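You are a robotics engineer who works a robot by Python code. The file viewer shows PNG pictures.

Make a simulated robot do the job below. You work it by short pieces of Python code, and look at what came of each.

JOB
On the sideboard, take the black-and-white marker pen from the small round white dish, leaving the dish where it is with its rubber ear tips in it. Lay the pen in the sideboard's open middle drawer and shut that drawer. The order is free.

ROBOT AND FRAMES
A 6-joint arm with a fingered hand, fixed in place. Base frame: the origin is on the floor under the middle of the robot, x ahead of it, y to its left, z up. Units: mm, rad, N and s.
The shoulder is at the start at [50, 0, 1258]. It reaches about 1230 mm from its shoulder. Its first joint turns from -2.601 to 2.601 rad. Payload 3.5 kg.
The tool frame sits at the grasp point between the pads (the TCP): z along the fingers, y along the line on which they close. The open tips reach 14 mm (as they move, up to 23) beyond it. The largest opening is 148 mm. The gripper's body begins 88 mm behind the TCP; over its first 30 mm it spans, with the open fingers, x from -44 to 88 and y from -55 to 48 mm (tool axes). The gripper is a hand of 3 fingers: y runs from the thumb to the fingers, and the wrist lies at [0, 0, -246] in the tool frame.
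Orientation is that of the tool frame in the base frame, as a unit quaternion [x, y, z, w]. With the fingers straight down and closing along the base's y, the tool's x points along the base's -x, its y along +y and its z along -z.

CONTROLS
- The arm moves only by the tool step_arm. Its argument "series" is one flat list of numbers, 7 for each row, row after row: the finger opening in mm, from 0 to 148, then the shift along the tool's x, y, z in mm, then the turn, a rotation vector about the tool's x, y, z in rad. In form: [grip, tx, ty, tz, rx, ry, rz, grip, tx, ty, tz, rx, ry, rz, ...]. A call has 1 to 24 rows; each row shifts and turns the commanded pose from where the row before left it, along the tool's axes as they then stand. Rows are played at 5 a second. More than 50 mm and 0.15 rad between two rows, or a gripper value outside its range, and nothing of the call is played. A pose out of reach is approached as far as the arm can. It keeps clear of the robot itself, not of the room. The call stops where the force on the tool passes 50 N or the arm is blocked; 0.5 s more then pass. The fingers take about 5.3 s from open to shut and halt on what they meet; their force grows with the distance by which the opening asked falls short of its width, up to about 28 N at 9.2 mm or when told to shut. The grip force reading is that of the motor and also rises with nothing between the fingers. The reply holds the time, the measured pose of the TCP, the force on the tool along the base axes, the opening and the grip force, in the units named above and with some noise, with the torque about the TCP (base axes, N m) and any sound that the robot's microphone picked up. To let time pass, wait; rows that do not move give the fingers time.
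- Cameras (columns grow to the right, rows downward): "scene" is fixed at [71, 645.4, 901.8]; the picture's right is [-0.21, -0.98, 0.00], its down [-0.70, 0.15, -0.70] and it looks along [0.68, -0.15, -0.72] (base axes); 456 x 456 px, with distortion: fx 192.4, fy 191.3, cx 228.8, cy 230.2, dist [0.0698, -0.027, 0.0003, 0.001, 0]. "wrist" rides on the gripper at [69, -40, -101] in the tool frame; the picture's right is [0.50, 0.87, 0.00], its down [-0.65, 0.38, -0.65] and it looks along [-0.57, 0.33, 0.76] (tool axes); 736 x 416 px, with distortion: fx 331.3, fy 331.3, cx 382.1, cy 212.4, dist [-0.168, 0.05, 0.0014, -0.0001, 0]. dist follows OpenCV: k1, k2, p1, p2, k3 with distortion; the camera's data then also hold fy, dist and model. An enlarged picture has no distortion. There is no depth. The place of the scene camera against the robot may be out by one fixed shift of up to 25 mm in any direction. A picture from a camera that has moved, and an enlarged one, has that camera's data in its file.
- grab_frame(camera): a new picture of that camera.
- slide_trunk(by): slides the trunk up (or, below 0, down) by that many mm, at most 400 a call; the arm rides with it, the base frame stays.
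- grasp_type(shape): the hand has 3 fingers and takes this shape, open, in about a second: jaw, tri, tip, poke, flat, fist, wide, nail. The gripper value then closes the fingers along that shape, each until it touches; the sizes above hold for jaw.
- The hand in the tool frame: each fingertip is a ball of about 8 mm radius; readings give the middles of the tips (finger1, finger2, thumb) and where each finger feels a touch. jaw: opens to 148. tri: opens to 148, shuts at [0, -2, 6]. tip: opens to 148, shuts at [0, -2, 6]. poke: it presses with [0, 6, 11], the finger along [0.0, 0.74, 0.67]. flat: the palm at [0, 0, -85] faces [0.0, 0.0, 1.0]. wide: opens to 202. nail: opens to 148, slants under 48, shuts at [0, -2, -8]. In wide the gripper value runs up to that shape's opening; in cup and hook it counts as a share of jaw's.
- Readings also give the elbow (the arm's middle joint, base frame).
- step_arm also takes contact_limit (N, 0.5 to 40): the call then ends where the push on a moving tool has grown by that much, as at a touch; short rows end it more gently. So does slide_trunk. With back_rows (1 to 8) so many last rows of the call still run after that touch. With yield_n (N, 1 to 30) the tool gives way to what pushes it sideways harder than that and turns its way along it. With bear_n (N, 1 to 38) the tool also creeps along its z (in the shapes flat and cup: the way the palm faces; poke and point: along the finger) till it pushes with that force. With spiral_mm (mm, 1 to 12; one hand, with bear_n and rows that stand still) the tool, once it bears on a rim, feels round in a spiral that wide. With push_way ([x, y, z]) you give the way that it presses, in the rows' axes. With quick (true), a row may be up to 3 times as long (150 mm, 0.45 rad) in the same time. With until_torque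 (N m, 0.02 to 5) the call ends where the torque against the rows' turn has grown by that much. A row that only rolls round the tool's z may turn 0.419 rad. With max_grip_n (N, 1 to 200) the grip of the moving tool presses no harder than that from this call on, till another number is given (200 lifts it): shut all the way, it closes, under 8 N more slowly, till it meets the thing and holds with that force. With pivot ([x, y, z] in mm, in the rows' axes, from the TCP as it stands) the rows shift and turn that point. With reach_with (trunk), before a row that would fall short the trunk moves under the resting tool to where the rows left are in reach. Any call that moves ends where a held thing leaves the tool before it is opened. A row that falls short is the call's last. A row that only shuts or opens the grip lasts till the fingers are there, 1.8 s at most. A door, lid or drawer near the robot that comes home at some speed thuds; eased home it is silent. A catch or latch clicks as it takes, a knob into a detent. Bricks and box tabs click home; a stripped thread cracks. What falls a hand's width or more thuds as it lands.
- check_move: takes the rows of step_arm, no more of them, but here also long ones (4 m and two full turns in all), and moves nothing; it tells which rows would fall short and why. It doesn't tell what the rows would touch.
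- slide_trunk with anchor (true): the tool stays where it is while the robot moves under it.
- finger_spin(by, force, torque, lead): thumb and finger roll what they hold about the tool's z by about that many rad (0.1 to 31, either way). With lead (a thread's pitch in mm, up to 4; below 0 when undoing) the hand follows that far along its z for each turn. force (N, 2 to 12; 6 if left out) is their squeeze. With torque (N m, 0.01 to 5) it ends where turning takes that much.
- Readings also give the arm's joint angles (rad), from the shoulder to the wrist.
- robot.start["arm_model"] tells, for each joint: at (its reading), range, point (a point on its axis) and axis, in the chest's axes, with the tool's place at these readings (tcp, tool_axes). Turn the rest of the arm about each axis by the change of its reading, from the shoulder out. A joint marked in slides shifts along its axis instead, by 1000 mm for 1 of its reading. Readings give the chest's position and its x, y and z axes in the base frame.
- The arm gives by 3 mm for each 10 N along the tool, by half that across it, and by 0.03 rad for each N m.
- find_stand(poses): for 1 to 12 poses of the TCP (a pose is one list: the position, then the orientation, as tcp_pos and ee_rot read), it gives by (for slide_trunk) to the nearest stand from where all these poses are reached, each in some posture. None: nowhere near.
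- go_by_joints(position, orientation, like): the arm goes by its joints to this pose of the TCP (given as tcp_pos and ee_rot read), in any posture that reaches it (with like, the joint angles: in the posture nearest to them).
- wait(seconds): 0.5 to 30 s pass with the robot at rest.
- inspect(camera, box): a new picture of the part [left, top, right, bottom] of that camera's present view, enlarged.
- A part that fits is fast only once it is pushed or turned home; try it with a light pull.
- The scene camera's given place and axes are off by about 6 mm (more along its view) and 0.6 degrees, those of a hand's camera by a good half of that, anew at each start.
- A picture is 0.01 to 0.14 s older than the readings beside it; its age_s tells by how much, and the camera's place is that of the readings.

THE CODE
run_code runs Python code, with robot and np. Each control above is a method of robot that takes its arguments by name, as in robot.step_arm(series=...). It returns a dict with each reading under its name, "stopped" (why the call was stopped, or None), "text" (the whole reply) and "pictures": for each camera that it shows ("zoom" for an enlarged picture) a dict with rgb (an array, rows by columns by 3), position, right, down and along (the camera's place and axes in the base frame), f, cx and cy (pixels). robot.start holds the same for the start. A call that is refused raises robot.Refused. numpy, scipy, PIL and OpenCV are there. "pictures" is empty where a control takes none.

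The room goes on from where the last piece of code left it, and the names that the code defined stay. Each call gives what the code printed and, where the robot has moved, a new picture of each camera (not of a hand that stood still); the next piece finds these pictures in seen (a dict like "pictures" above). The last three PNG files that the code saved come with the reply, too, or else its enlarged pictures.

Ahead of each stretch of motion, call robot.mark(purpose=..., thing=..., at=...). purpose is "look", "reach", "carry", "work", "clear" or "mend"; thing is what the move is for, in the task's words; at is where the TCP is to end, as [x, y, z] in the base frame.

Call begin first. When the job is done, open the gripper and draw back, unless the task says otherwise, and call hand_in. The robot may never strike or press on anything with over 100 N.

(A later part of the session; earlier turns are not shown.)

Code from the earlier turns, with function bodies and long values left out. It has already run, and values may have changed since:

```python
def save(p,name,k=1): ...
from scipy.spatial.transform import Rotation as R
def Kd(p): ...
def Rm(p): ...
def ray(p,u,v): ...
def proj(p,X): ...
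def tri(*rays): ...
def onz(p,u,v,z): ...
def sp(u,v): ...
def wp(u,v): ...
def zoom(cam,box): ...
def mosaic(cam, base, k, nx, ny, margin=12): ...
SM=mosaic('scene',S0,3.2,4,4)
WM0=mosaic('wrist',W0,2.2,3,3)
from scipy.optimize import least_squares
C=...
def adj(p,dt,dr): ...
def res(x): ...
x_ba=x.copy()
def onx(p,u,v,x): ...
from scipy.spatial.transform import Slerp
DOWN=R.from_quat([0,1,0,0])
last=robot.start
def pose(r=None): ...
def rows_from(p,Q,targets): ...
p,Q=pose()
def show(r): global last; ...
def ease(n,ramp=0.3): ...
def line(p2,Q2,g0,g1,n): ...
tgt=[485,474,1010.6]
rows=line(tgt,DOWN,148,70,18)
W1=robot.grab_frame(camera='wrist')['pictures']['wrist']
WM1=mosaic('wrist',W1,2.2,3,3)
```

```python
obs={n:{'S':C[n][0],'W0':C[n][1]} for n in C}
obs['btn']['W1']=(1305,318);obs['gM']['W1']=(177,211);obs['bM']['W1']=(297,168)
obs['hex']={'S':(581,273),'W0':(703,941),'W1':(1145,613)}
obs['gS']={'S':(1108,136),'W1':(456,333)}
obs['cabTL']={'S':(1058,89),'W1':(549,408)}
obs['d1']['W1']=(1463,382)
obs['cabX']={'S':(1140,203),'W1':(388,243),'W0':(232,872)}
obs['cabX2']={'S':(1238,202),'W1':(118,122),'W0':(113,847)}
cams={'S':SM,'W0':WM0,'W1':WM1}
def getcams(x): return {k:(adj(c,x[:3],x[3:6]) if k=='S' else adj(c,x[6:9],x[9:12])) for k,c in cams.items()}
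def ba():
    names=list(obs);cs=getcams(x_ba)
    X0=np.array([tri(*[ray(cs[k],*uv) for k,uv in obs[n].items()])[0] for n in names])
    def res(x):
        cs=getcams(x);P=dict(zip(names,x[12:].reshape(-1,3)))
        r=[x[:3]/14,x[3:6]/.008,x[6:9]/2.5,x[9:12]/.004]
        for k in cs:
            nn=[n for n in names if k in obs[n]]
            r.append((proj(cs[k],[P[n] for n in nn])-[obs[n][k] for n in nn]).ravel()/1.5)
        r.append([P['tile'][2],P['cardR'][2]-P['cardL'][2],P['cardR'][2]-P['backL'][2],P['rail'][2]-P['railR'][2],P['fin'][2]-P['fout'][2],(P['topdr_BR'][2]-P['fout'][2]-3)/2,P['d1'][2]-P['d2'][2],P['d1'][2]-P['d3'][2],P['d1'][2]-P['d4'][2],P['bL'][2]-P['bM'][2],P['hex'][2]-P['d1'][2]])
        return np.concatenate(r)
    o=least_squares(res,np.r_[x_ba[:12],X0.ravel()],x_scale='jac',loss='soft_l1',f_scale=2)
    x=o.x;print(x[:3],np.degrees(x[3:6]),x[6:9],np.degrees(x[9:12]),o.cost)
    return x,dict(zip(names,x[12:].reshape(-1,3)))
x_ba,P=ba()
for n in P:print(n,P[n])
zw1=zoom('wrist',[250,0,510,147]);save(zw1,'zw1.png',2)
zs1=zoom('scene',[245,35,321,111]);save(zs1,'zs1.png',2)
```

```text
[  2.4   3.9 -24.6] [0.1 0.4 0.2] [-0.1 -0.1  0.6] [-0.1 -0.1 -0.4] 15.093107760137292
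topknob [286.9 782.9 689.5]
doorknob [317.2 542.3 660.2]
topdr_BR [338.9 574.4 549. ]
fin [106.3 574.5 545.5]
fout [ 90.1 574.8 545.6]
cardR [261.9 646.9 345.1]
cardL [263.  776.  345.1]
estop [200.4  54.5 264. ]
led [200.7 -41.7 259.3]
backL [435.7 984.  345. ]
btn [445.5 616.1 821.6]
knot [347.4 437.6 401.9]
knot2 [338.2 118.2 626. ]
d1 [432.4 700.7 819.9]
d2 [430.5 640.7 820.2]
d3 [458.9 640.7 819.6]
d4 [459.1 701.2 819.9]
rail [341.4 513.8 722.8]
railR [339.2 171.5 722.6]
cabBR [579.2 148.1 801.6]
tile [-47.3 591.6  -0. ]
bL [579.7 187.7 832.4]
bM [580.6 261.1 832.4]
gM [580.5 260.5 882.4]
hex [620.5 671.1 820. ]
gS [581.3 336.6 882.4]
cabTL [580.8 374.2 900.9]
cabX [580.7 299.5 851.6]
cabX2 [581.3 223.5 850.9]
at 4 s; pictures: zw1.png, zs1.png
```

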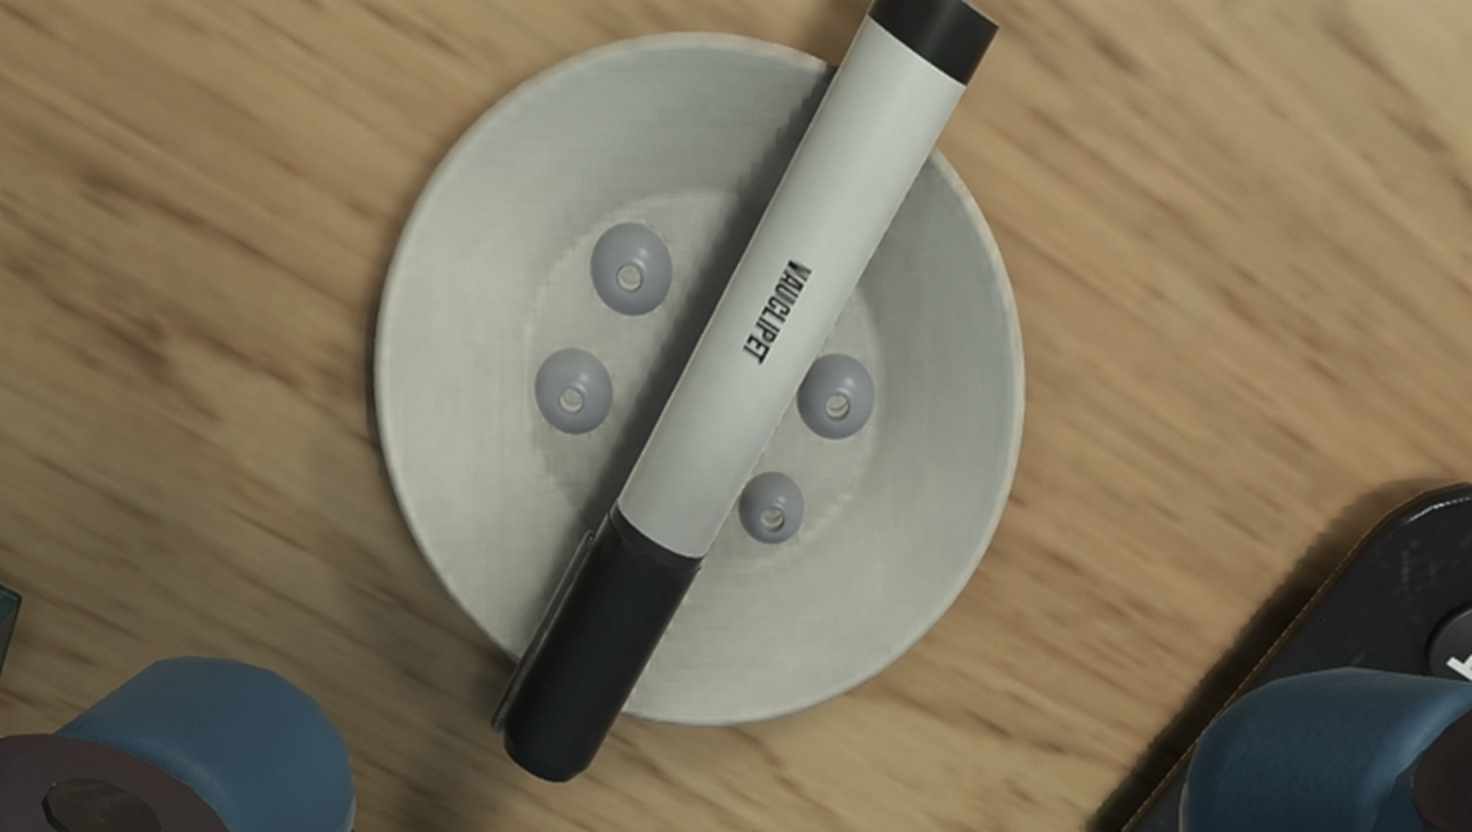

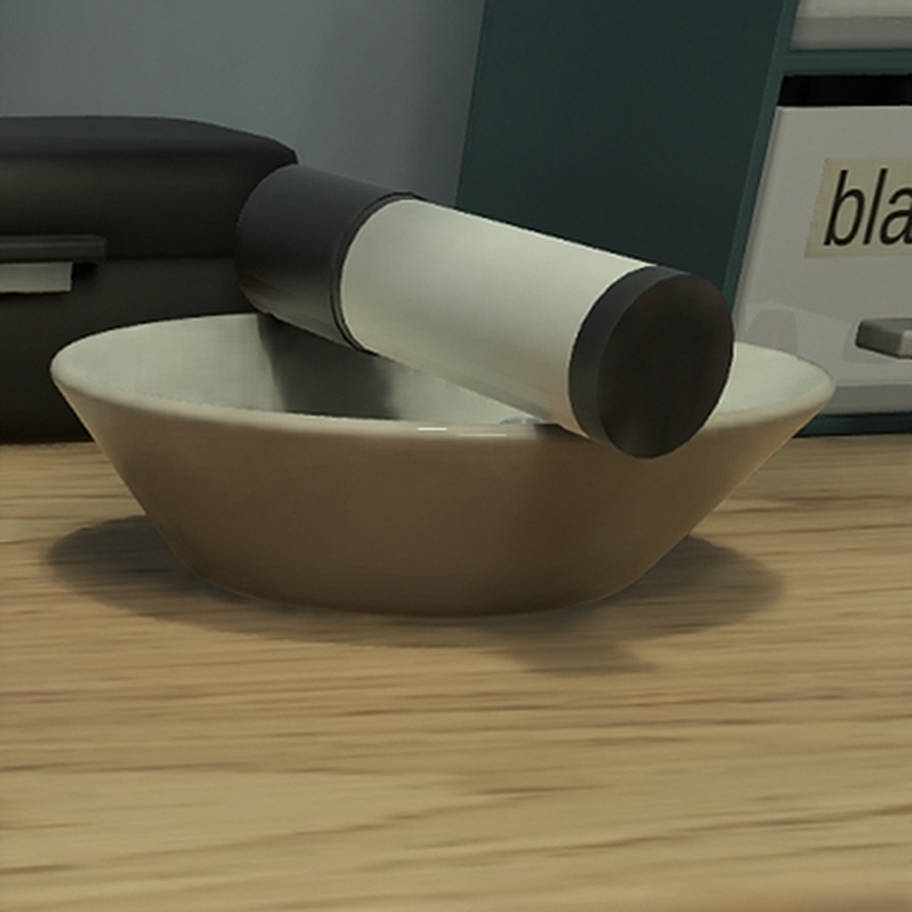

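```python
def aS(p): return adj(p,x_ba[:3],x_ba[3:6])
def aW(p): return adj(p,x_ba[6:9],x_ba[9:12])
def h(u,v,k=2): return ((u+.5)/k-.5,(v+.5)/k-.5)
a=aS(zs1);b=aW(zw1)
near=tri(ray(a,*h(636,355)),ray(b,*h(916,51)));capb=tri(ray(a,*h(401,277)),ray(b,*h(661,528)))
print(near,capb)
zc=(near[0][2]+capb[0][2])/2
for nm,cam in(('adj',b),('raw',zw1)):
    print(nm,[onz(cam,*h(*uv),zc) for uv in[(866,15),(966,87),(617,502),(706,555),(541,770),(999,28)]])
rim=np.array([onz(b,*h(*uv),zc-9) for uv in[(374,370),(690,31),(1025,385),(700,725),(470,130),(900,657),(455,600),(980,215)]])
A=np.c_[2*rim[:,:2],np.ones(len(rim))];c=np.linalg.lstsq(A,(rim[:,:2]**2).sum(1),rcond=None)[0]
print('dish',c[:2],np.sqrt(c[2]+c[0]**2+c[1]**2))
print('tips',[onz(b,*h(*uv),812) for uv in[(629,277),(571,400),(836,404),(772,517)]])
print('rim z',onx(a,*h(430,424),c[0]-46),'foot',onx(a,*h(420,617),c[0]-31))
print(robot.check_move(series=[70,-15,-5,0,0,0,0])['text'])
```

```text
(array([418.5, 472.6, 834.1]), [0.4, 0.4]) (array([495.9, 472.2, 834.2]), [0.7, 0.7])
adj [array([418.6, 464.5, 834.1]), array([418.7, 481.5, 834.1]), array([496. , 464.4, 834.1]), array([496.4, 481.6, 834.1]), array([547.2, 474.3, 834.1]), array([410.6, 481.5, 834.1])]
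raw [array([417.9, 465.1, 834.1]), array([417.8, 482.1, 834.1]), array([495.1, 465.5, 834.1]), array([495.4, 482.7, 834.1]), array([546. , 475.6, 834.1]), array([409.8, 482.1, 834.1])]
dish [480.7 471.6] 54.180274787241466
tips [array([469.8, 451.8, 812. ]), array([492. , 451.8, 812. ]), array([469.7, 492.1, 812. ]), array([492. , 492.3, 812. ])]
rim z [434.7 490.6 825.8] foot [449.7 481.2 802.4]
every row is in reach
fingertips at the last pose, as now bent (base frame): [[447.0, 492.0, 1006.0], [521.0, 492.0, 1006.0], [484.0, 426.0, 1005.0]]
at 4 s; pictures: scene, wrist
```

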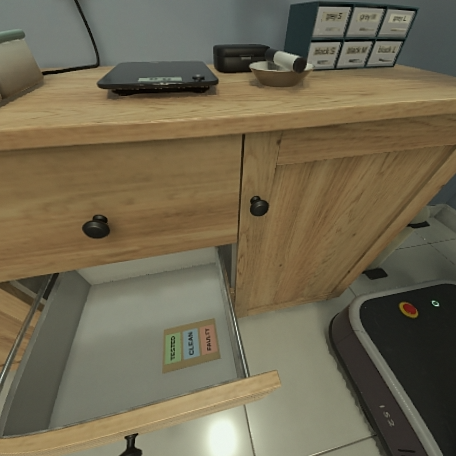

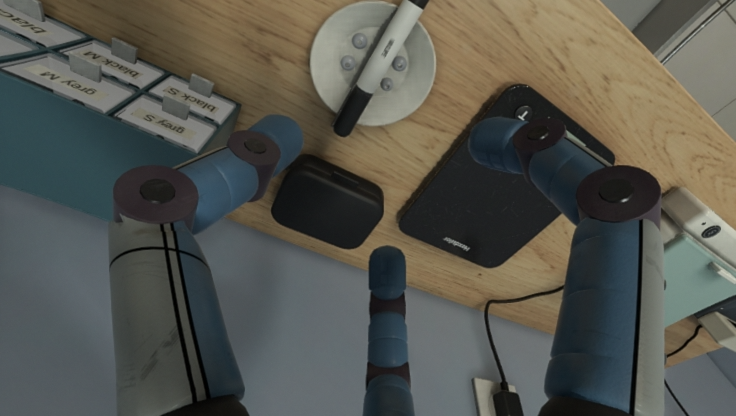

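```python
robot.mark(purpose='reach',thing='black-and-white marker pen',at=[470,477,882])
show(robot.slide_trunk(by=-129))
zs2=zoom('scene',[225,0,345,120]);save(zs2,'zs2.png',2)
zw2=zoom('wrist',[200,0,600,330]);save(zw2,'zw2.png',2)
```

```text
{'stopped': None, 'time': 6.0, 'tcp_pos': [469.8, 477.2, 882.2], 'ee_rot': [0.0, 1.0, 0.0, 0.0], 'wrist_force': [-1.3, -0.3, -0.1], 'torque': [-0.01, -0.01, -0.03], 'gripper_width': 74.5, 'gripper_force': 0.0, 'shape': 'jaw', 'fingertips': [[38.8, 21.1, 5.0], [-38.0, 21.7, 5.5], [0.0, -45.0, 6.6]], 'joint angles': [-0.848, 0.0, 0.108, 0.087, -0.002, -1.571, -0.723], 'elbow': [404.3, 401.8, 1127.1], 'trunk travel left (down, up)': [-644.0, 326.0], 'chest position': [0.1, 0.2, 1127.7]}
at 6 s; pictures: scene, wrist, zs2.png, zw2.png
```

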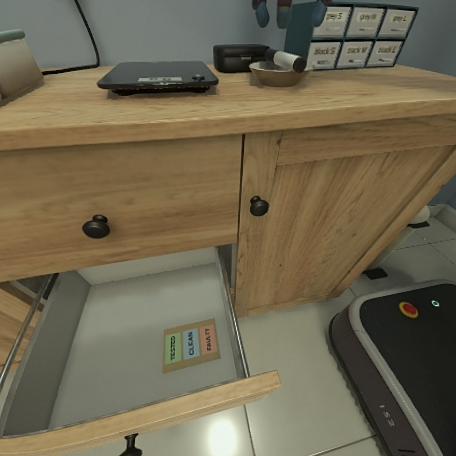

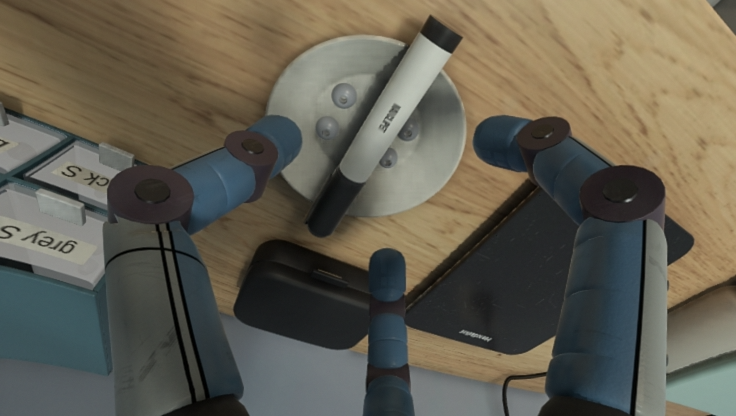

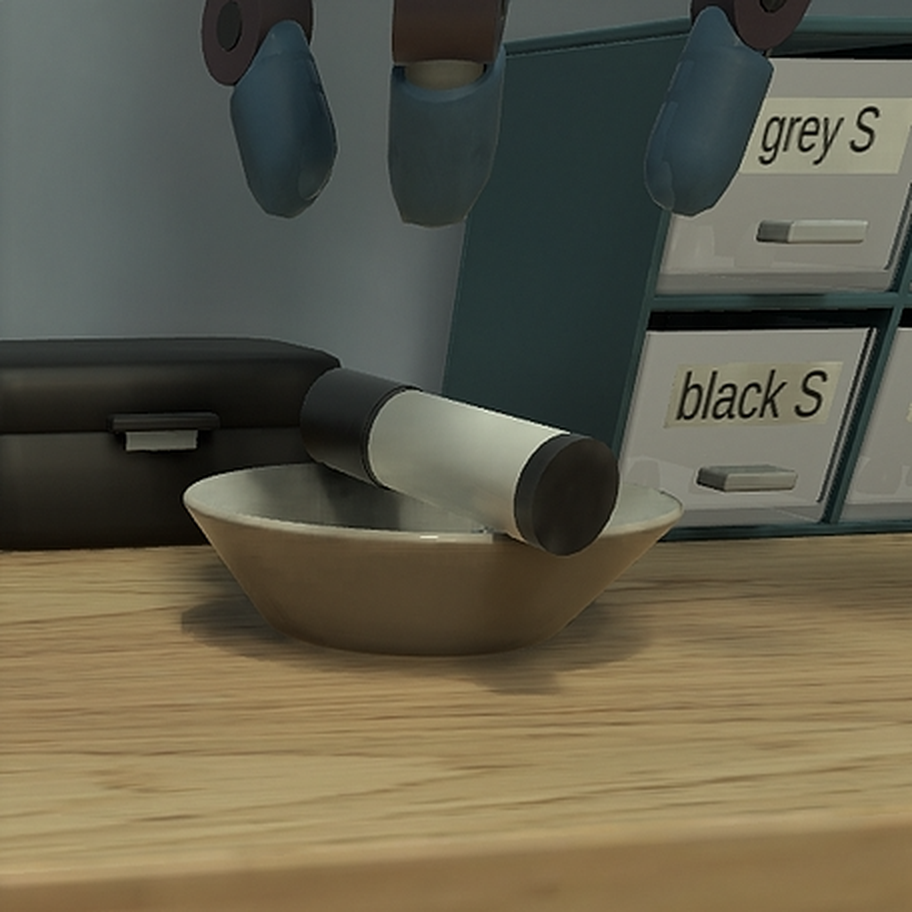

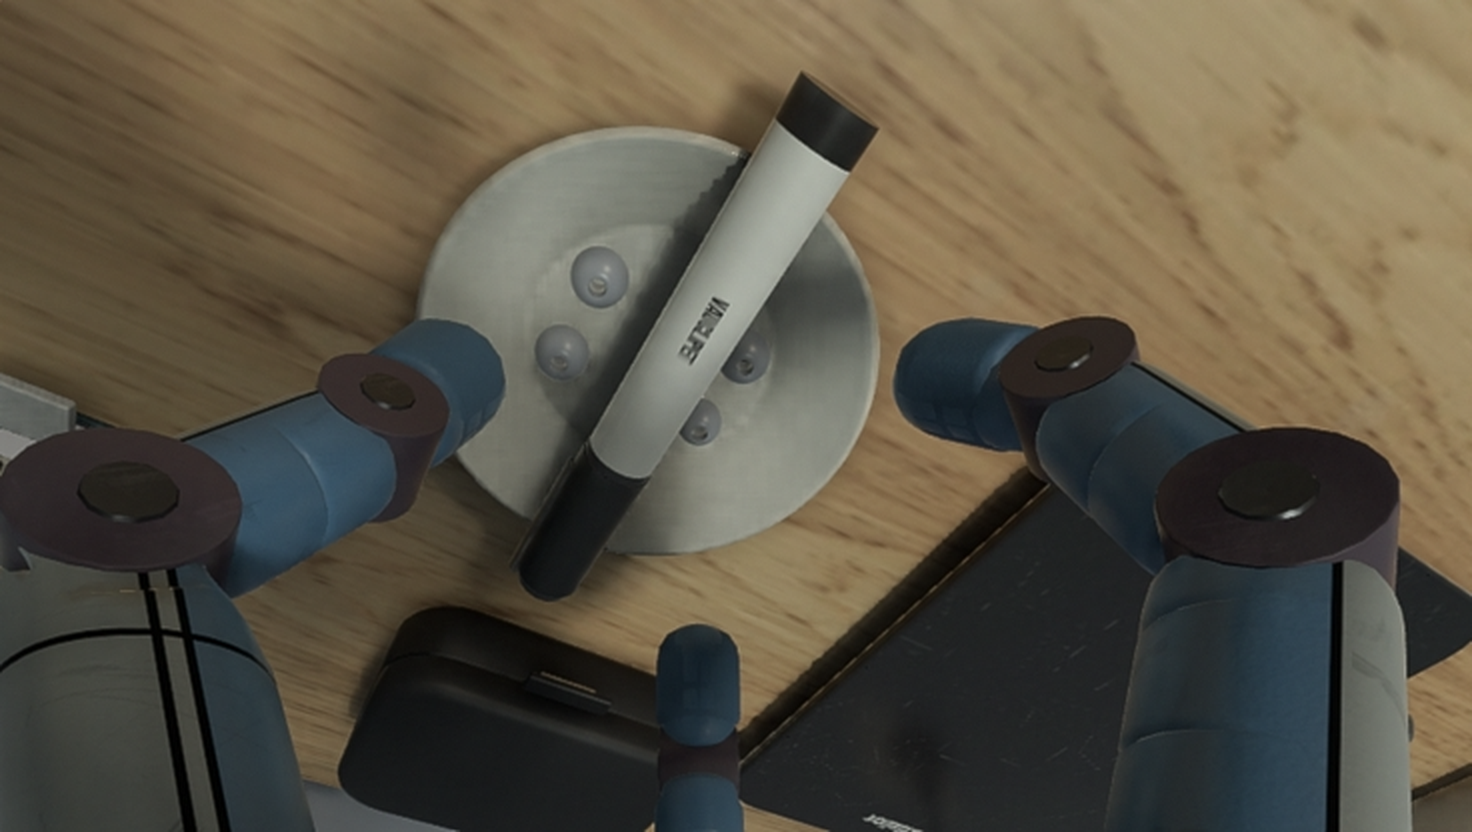

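```python
p,Q=pose();tips=p+Q.apply(last['fingertips']);print(tips)
a2=aS(zs2);b2=aW(zw2)
print('scene proj',proj(a2,tips)*2+.5,'bottom',proj(a2,tips-[0,0,8])*2+.5)
print('tip bottoms',[onx(a2,*h(*uv),t[0]) for uv,t in zip([(287,218),(425,226),(683,216)],tips)])
print('wrist proj',proj(zw2,tips)*2+.5)
for nm,cam in(('adj',b2),('raw',zw2)):
    print(nm,[onz(cam,*h(*uv),834) for uv in[(775,120),(849,173),(590,440),(653,474),(803,71),(880,128)]])
for u1,u2 in(((866,15),(775,120)),((966,87),(849,173)),((617,502),(590,440)),((706,555),(653,474)),((629,277),(597,287)),((571,400),(560,362))):
    print(tri(ray(b,*h(*u1)),ray(b2,*h(*u2))))
```

```text
[[431.  498.3 877.2]
 [507.8 498.9 876.7]
 [469.8 432.2 875.6]]
scene proj [[447.4 162.5]
 [298.1 166. ]
 [681.  174.1]] bottom [[438.4 227.8]
 [293.3 220.6]
 [668.7 231.3]]
tip bottoms [array([431. , 526.7, 870.5]), array([507.8, 469. , 867.8]), array([469.8, 429.8, 869.8])]
wrist proj [[923.6 378.9]
 [684.9 654.1]
 [443.7 376.5]]
adj [array([418.3, 465. , 834. ]), array([418.7, 482. , 834. ]), array([496.2, 464.8, 834. ]), array([497.5, 482.5, 834. ]), array([409.7, 465. , 834. ]), array([410. , 482.2, 834. ])]
raw [array([417.8, 465.4, 834. ]), array([418.1, 482.3, 834. ]), array([495.3, 465.6, 834. ]), array([496.5, 483.2, 834. ]), array([409.3, 465.3, 834. ]), array([409.4, 482.4, 834. ])]
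(array([418.2, 464.4, 836.9]), [0.3, 0.3])
(array([418.4, 481.2, 836.5]), [0.1, 0.1])
(array([495.8, 464.5, 834.8]), [0.2, 0.2])
(array([495. , 481.2, 837.9]), [0.2, 0.2])
(array([468.6, 451.7, 817.2]), [0.2, 0.2])
(array([490.8, 451.9, 815.9]), [0.2, 0.2])
at 6 s; pictures: none, as the robot has not moved
```

```python
p,Q=pose()
robot.mark(purpose='reach',thing='black-and-white marker pen',at=[475.5,479,838.5])
rows=line([475.5,479.2,p[2]],Q,70,52,4)
show(robot.step_arm(series=rows))
p,Q=pose()
if not last['stopped'] and abs(p[0]-475.5)<3 and abs(p[1]-479.2)<2:
    show(robot.slide_trunk(by=float(838.5-p[2]),contact_limit=4))
zs3=zoom('scene',[235,15,335,115]);save(zs3,'zs3.png',2)
zw3=zoom('wrist',[200,0,600,330]);save(zw3,'zw3.png',2)
```

```text
{'stopped': None, 'time': 7.3, 'tcp_pos': [475.7, 479.6, 883.3], 'ee_rot': [0.0, 1.0, 0.0, 0.0], 'wrist_force': [0.1, 0.5, 0.1], 'torque': [-0.01, 0.03, 0.0], 'gripper_width': 50.4, 'gripper_force': 0.1, 'shape': 'jaw', 'fingertips': [[25.5, 15.1, 5.0], [-26.8, 15.1, 4.0], [-0.6, -31.2, 4.0]], 'joint angles': [-0.843, 0.0, 0.112, 0.089, -0.002, -1.571, -0.728], 'elbow': [407.9, 404.6, 1128.1], "joints allow a turn about the tool's z of": [3.665, -2.269], 'trunk travel left (down, up)': [-644.0, 326.0], 'chest position': [0.0, 0.1, 1127.9]}
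{'stopped': None, 'time': 10.6, 'tcp_pos': [476.1, 478.8, 837.7], 'ee_rot': [0.0, 1.0, 0.0, 0.0], 'wrist_force': [-0.2, 0.1, 0.1], 'torque': [-0.03, -0.04, 0.0], 'gripper_width': 52.7, 'gripper_force': 0.2, 'shape': 'jaw', 'fingertips': [[28.5, 17.4, 6.0], [-29.2, 17.4, 5.7], [-0.1, -34.2, 5.6]], 'joint angles': [-0.843, 0.0, 0.11, 0.089, -0.002, -1.571, -0.728], 'elbow': [408.3, 403.2, 1084.7], 'trunk travel left (down, up)': [-599.0, 371.0], 'chest position': [-0.0, -1.0, 1083.5]}
at 11 s; pictures: scene, wrist, zs3.png, zw3.png
```

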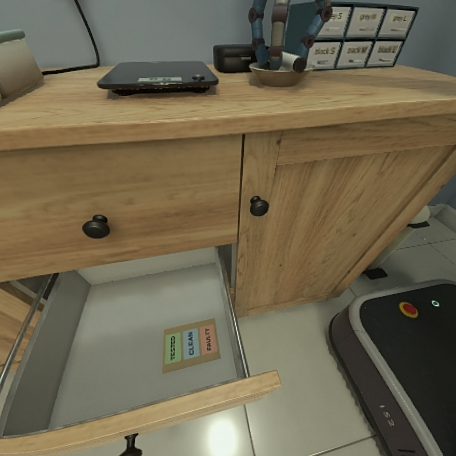

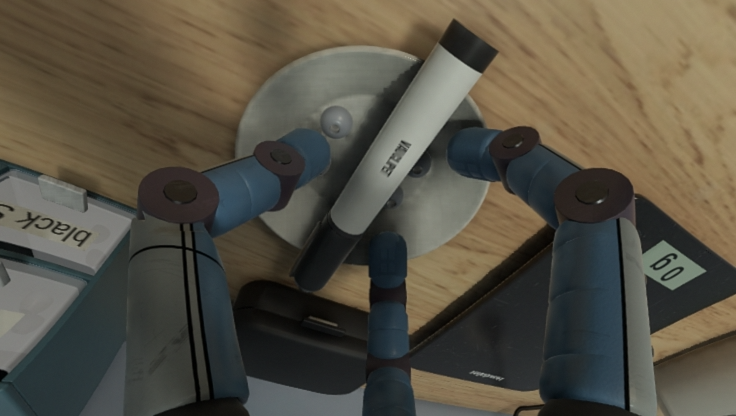

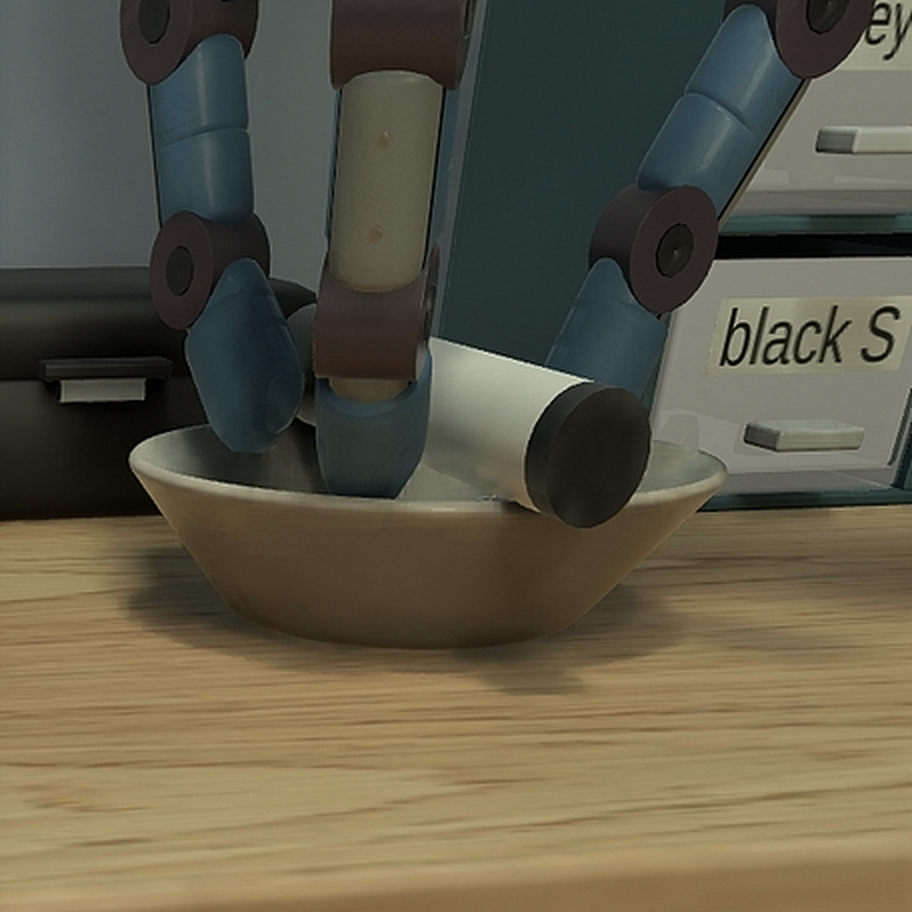

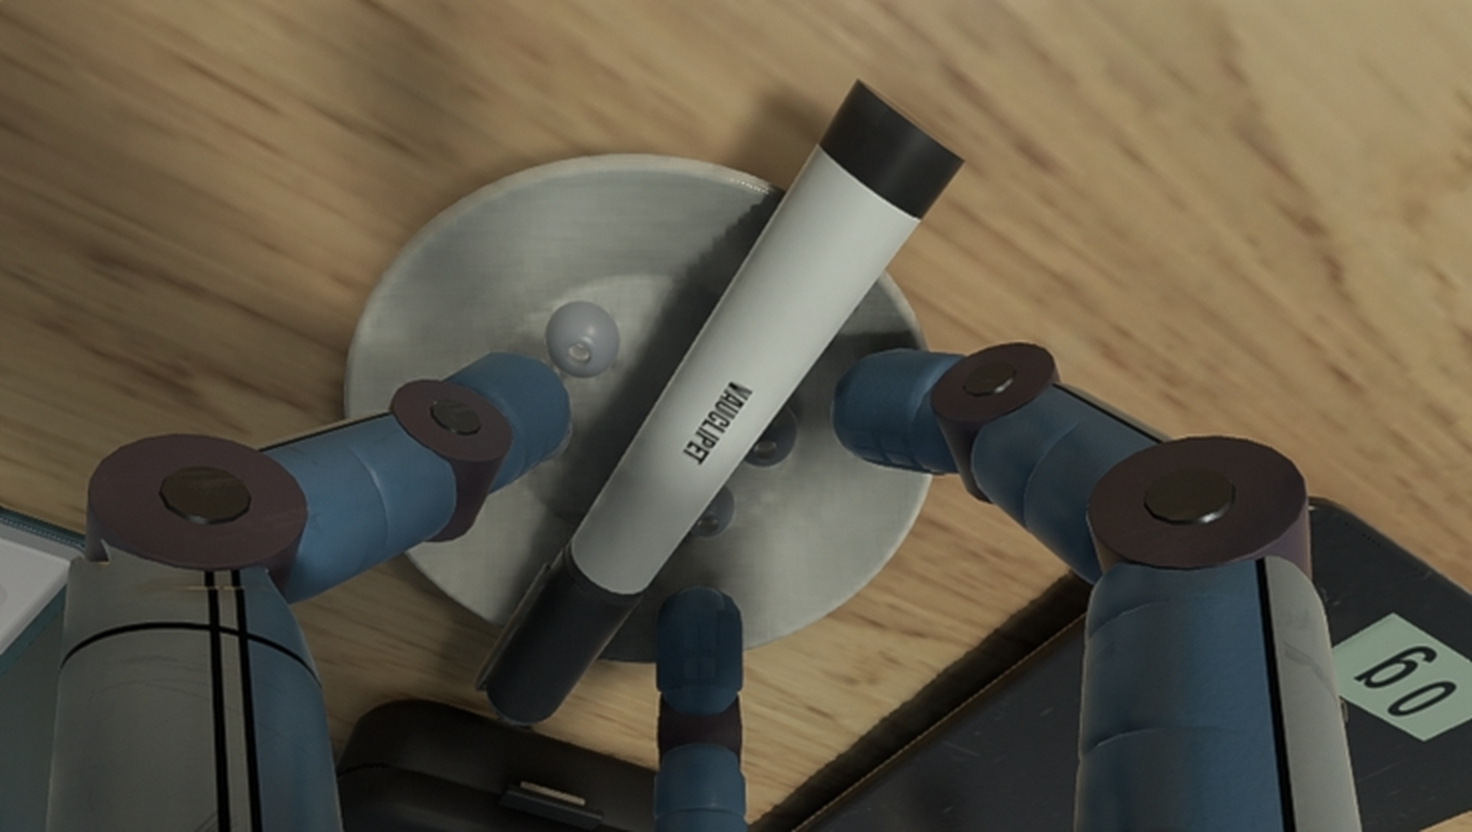

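```python
show(robot.step_arm(series=[0,0,0,0,0,0,0]*3,max_grip_n=7))
zs4=zoom('scene',[235,15,335,115]);save(zs4,'zs4.png',2)
zw4=zoom('wrist',[200,0,600,330]);save(zw4,'zw4.png',2)
```

```text
{'stopped': None, 'time': 13.4, 'tcp_pos': [476.1, 478.8, 837.7], 'ee_rot': [0.0, 1.0, 0.0, 0.0], 'wrist_force': [-0.5, -0.8, 0.3], 'mean force': [0.07, -0.03, 0.17], 'torque': [-0.01, -0.01, -0.01], 'gripper_width': 21.8, 'gripper_force': 6.4, 'shape': 'jaw', 'fingertips': [[9.3, 7.9, 2.8], [-8.0, 7.4, 3.7], [0.5, -21.1, 6.2]], 'touch': [[8.6, 0.9, 3.1], [-8.0, 2.0, 4.5], [0.4, -14.5, 5.6]], 'joint angles': [-0.843, 0.0, 0.11, 0.089, -0.002, -1.571, -0.728], 'elbow': [408.3, 403.2, 1084.7], "joints allow a turn about the tool's z of": [3.665, -2.269], 'trunk travel left (down, up)': [-599.0, 371.0], 'chest position': [-0.0, -1.0, 1083.6]}
at 13 s; pictures: scene, wrist, zs4.png, zw4.png
```

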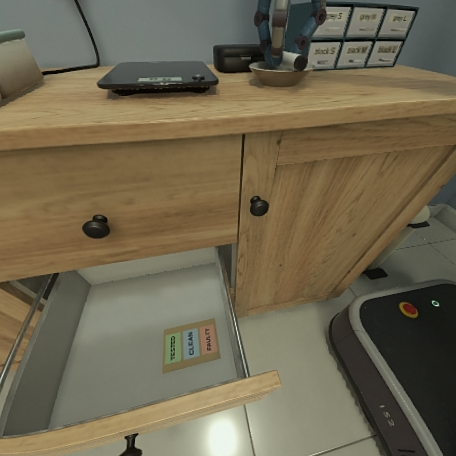

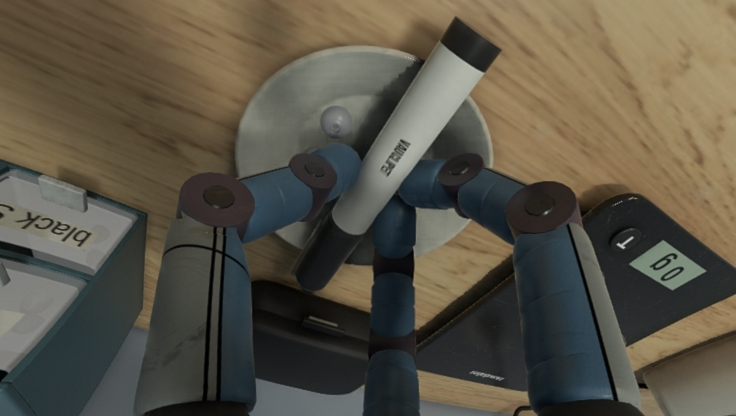

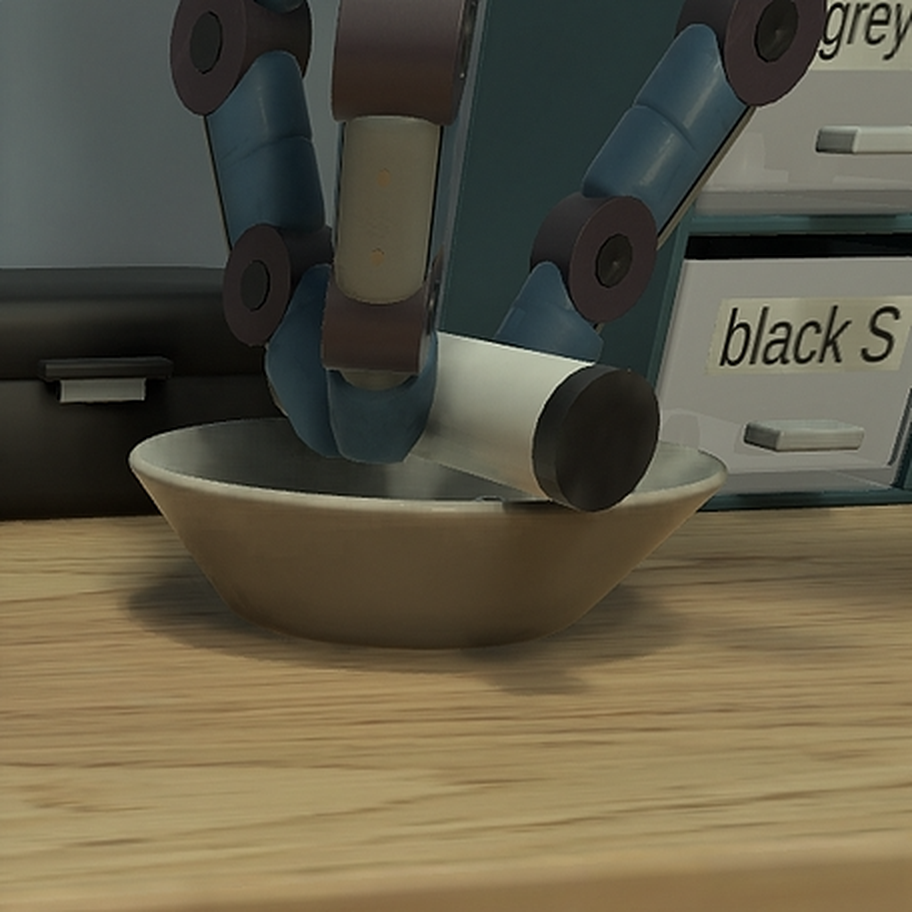

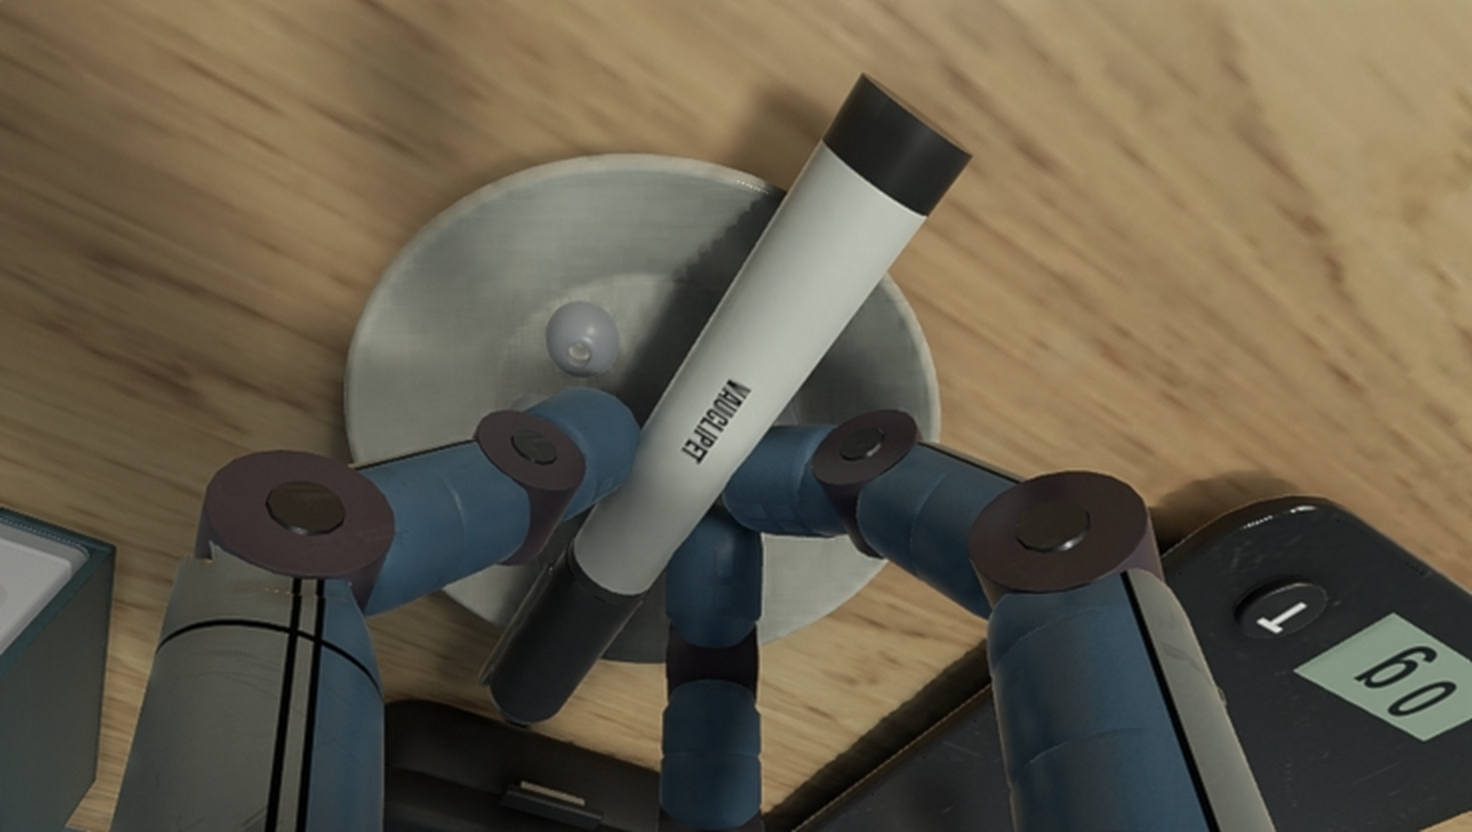

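```python
cs=getcams(x_ba)
print('UV box foot',onz(cs['S'],60,412,802),onz(cs['S'],215,335,802),'top',onx(cs['S'],135,160,onz(cs['S'],215,335,802)[0]))
print('top edge',onz(cs['W1'],1530,10,802),onz(cs['W1'],1900,375,802),onz(cs['W0'],640,741,802))
robot.mark(purpose='carry',thing='black-and-white marker pen',at=[220,875,358])
show(robot.slide_trunk(by=60))
zw5=zoom('wrist',[200,0,600,330]);save(zw5,'zw5.png',2)
```

```text
UV box foot [419.7 882.1 802. ] [574.8 882.7 802. ] top [574.8 875.7 873. ]
top edge [330.3 612.6 802. ] [330.7 889.5 802. ] [325.9 535.6 802. ]
{'stopped': None, 'time': 14.8, 'tcp_pos': [475.4, 478.7, 898.0], 'ee_rot': [0.0, 1.0, 0.0, 0.0], 'wrist_force': [0.1, 0.0, -0.4], 'torque': [0.02, 0.01, 0.0], 'gripper_width': 21.5, 'gripper_force': 6.3, 'shape': 'jaw', 'fingertips': [[9.5, 6.5, 3.1], [-7.9, 7.9, 3.6], [0.5, -21.1, 6.2]], 'touch': [[9.4, 0.3, 3.0], [-7.2, 1.5, 4.5], [-0.4, -15.4, 5.1]], 'joint angles': [-0.845, 0.0, 0.11, 0.089, -0.002, -1.571, -0.728], 'elbow': [407.9, 404.2, 1143.2], 'trunk travel left (down, up)': [-659.0, 311.0], 'chest position': [0.2, 0.4, 1144.3]}
at 15 s; pictures: scene, wrist, zw5.png
```

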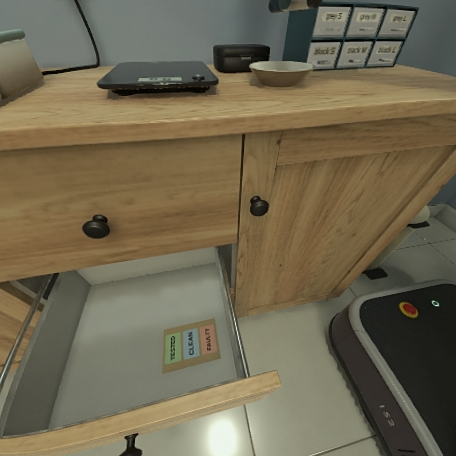

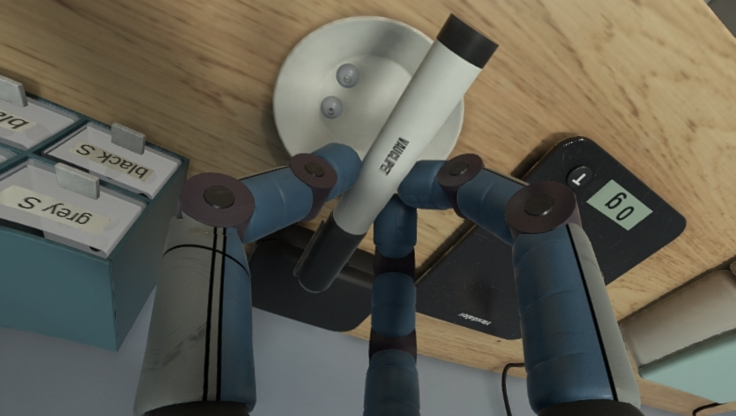

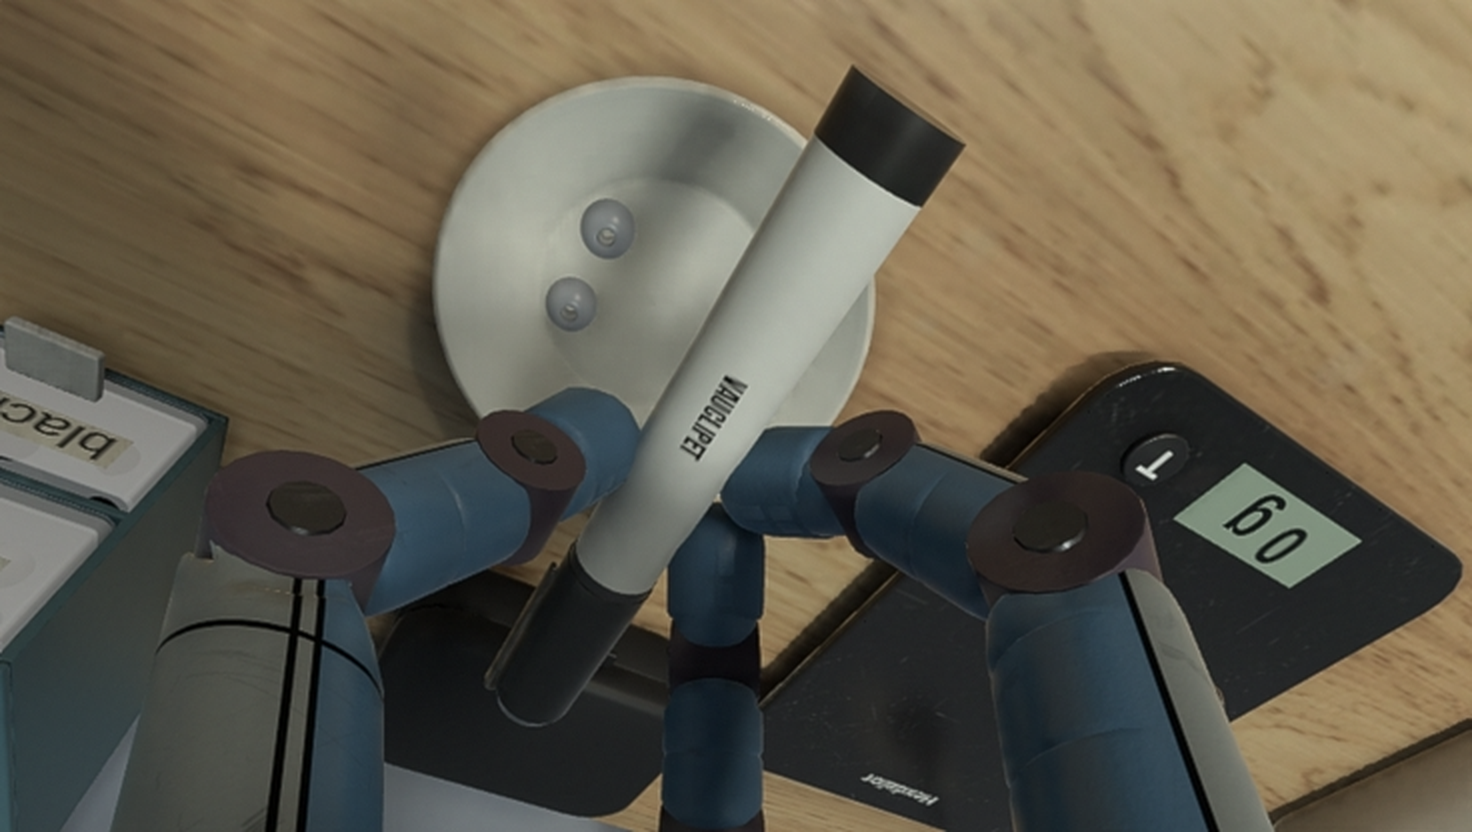

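```python
p,Q=pose()
Qp=R.from_euler('z',20,degrees=True)*DOWN
for n in (16,17,18,20):
    rows=line([221,872,p[2]+.3],Qp,0,0,n)
    t=robot.check_move(series=rows)['text'];print(n,t)
    if t.startswith('every'):
        show(robot.step_arm(series=rows));break
W2=robot.grab_frame(camera='wrist')['pictures']['wrist']
WM2=mosaic('wrist',W2,2.2,3,3);save(WM2,'wm2.png')
```

```text
16 every row is in reach
fingertips at the last pose, as now bent (base frame): [[211.0, 875.0, 895.0], [225.0, 881.0, 894.0], [229.0, 852.0, 892.0]]
{'stopped': None, 'time': 18.5, 'tcp_pos': [222.5, 872.3, 897.4], 'ee_rot': [-0.17, 0.985, -0.003, 0.001], 'wrist_force': [-0.5, 0.1, 0.0], 'torque': [-0.02, 0.01, 0.03], 'gripper_width': 20.6, 'gripper_force': 7.2, 'shape': 'jaw', 'fingertips': [[9.5, 6.5, 3.1], [-6.7, 6.7, 3.3], [0.5, -21.1, 6.2]], 'touch': [[8.4, 1.0, 3.6], [-7.2, 1.0, 3.7], [-1.2, -16.3, 4.8]], 'joint angles': [-1.377, 0.0, 0.234, 0.215, -0.003, -1.573, -0.536], 'elbow': [202.1, 775.3, 1143.2], "joints allow a turn about the tool's z of": [3.491, -2.443], 'trunk travel left (down, up)': [-659.0, 311.0], 'chest position': [0.2, 0.4, 1144.3]}
at 19 s; pictures: scene, wrist, wm2.png
```

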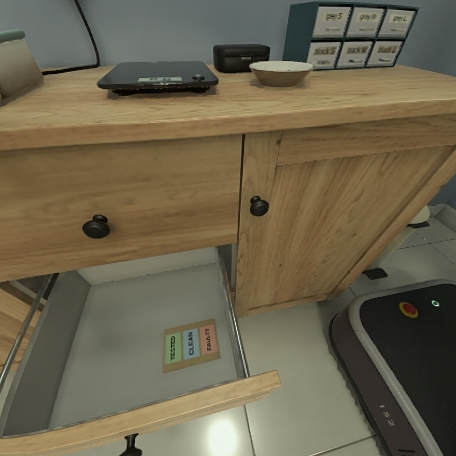

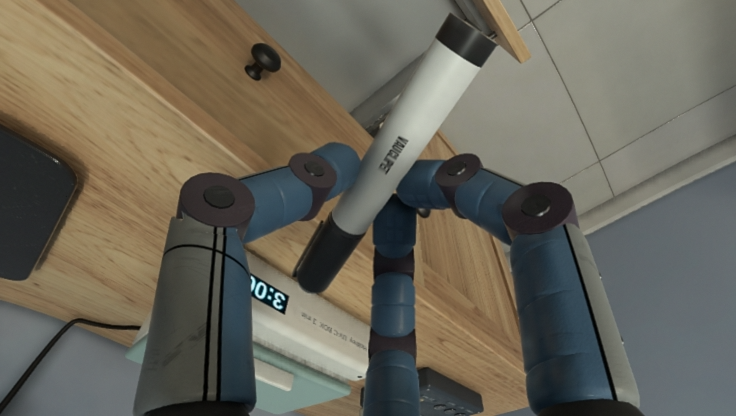

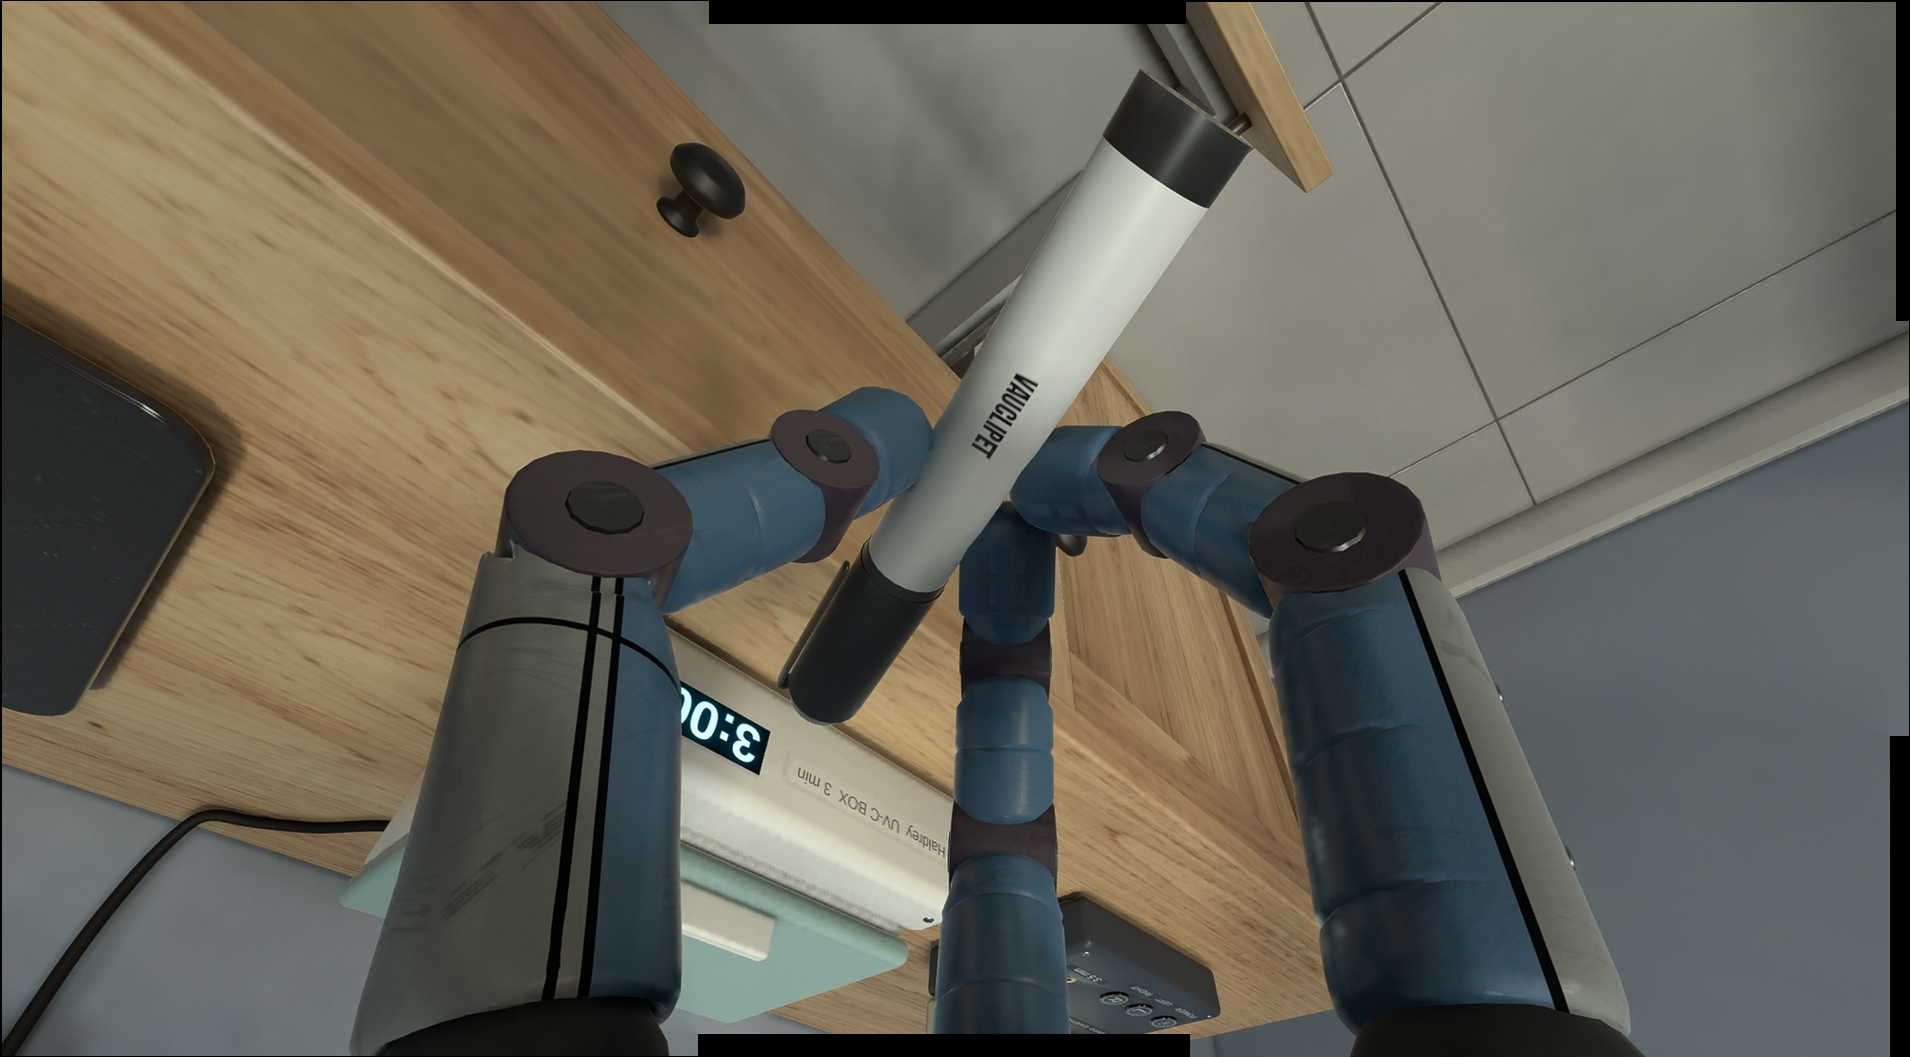

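```python
cams['W2']=WM2
obs['topknob']['W2']=(708,180)
obs['finL']={'W0':(1255,559),'W2':(1308,192)};obs['foutL']={'W0':(1262,552),'W2':(1334,173)}
obs['tile2']={'W0':(1304,305)} if False else None
del obs['tile2']
x_ba,P=ba();cs=getcams(x_ba)
for n in('topknob','doorknob','topdr_BR','fin','fout','finL','foutL','cardR','cardL','backL','cabBR'):print(n,P[n])
print('top edge',onz(cs['W2'],250,85,802),onz(cs['W2'],640,420,802))
print('floor/left wall',onz(cs['W2'],910,318,345),onz(cs['W2'],1078,172,345),onz(cs['S'],233,1408,345))
print('card near',onz(cs['S'],582,1241,345),onz(cs['S'],762,1195,345))
print('rail R',onx(cs['S'],843,1252,108),'rail L',onx(cs['W2'],1246,120,108))
```

```text
[  2.3   3.  -25. ] [-0.   0.5  0.2] [-0.1 -0.1  0.8] [-0.3 -0.1 -0.4] 18.43307141267269
topknob [314.1 798.3 664.5]
doorknob [316.9 540.9 660.1]
topdr_BR [338.6 572.7 548.7]
fin [106.1 572.7 545.2]
fout [ 90.  573.  545.4]
finL [ 105.8 1028.4  540.1]
foutL [  91.2 1025.3  545.6]
cardR [261.8 644.6 344.1]
cardL [262.8 773.7 344.1]
backL [435.  981.4 344.1]
cabBR [579.4 146.9 802.3]
top edge [318.8 721.3 802. ] [329.1 831.3 802. ]
floor/left wall [408.8 981.2 345. ] [215.9 981.7 345. ] [132.4 980.9 345. ]
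card near [173.2 773.8 345. ] [173.8 644.7 345. ]
rail R [108.  615.2 542.8] rail L [108.  994.1 470.6]
at 19 s; pictures: none, as the robot has not moved
```

```python
show(robot.slide_trunk(by=-400))
zs6=zoom('scene',[0,130,300,430]);save(zs6,'zs6.png',2)
```

```text
{'stopped': None, 'time': 23.5, 'tcp_pos': [221.9, 871.6, 498.7], 'ee_rot': [-0.175, 0.985, -0.001, 0.001], 'wrist_force': [0.1, 0.5, -0.9], 'torque': [0.01, 0.06, 0.0], 'gripper_width': 21.1, 'gripper_force': 7.2, 'shape': 'jaw', 'fingertips': [[9.5, 6.5, 3.1], [-6.7, 6.7, 3.3], [0.5, -21.1, 6.2]], 'touch': [[8.9, 0.9, 3.4], [-7.6, 2.0, 3.8], [-0.4, -15.8, 4.2]], 'joint angles': [-1.377, 0.0, 0.234, 0.215, -0.003, -1.573, -0.545], 'elbow': [200.4, 779.9, 744.5], 'trunk travel left (down, up)': [-259.0, 711.0], 'chest position': [-0.1, -0.5, 744.5]}
at 24 s; pictures: scene, wrist, zs6.png
```

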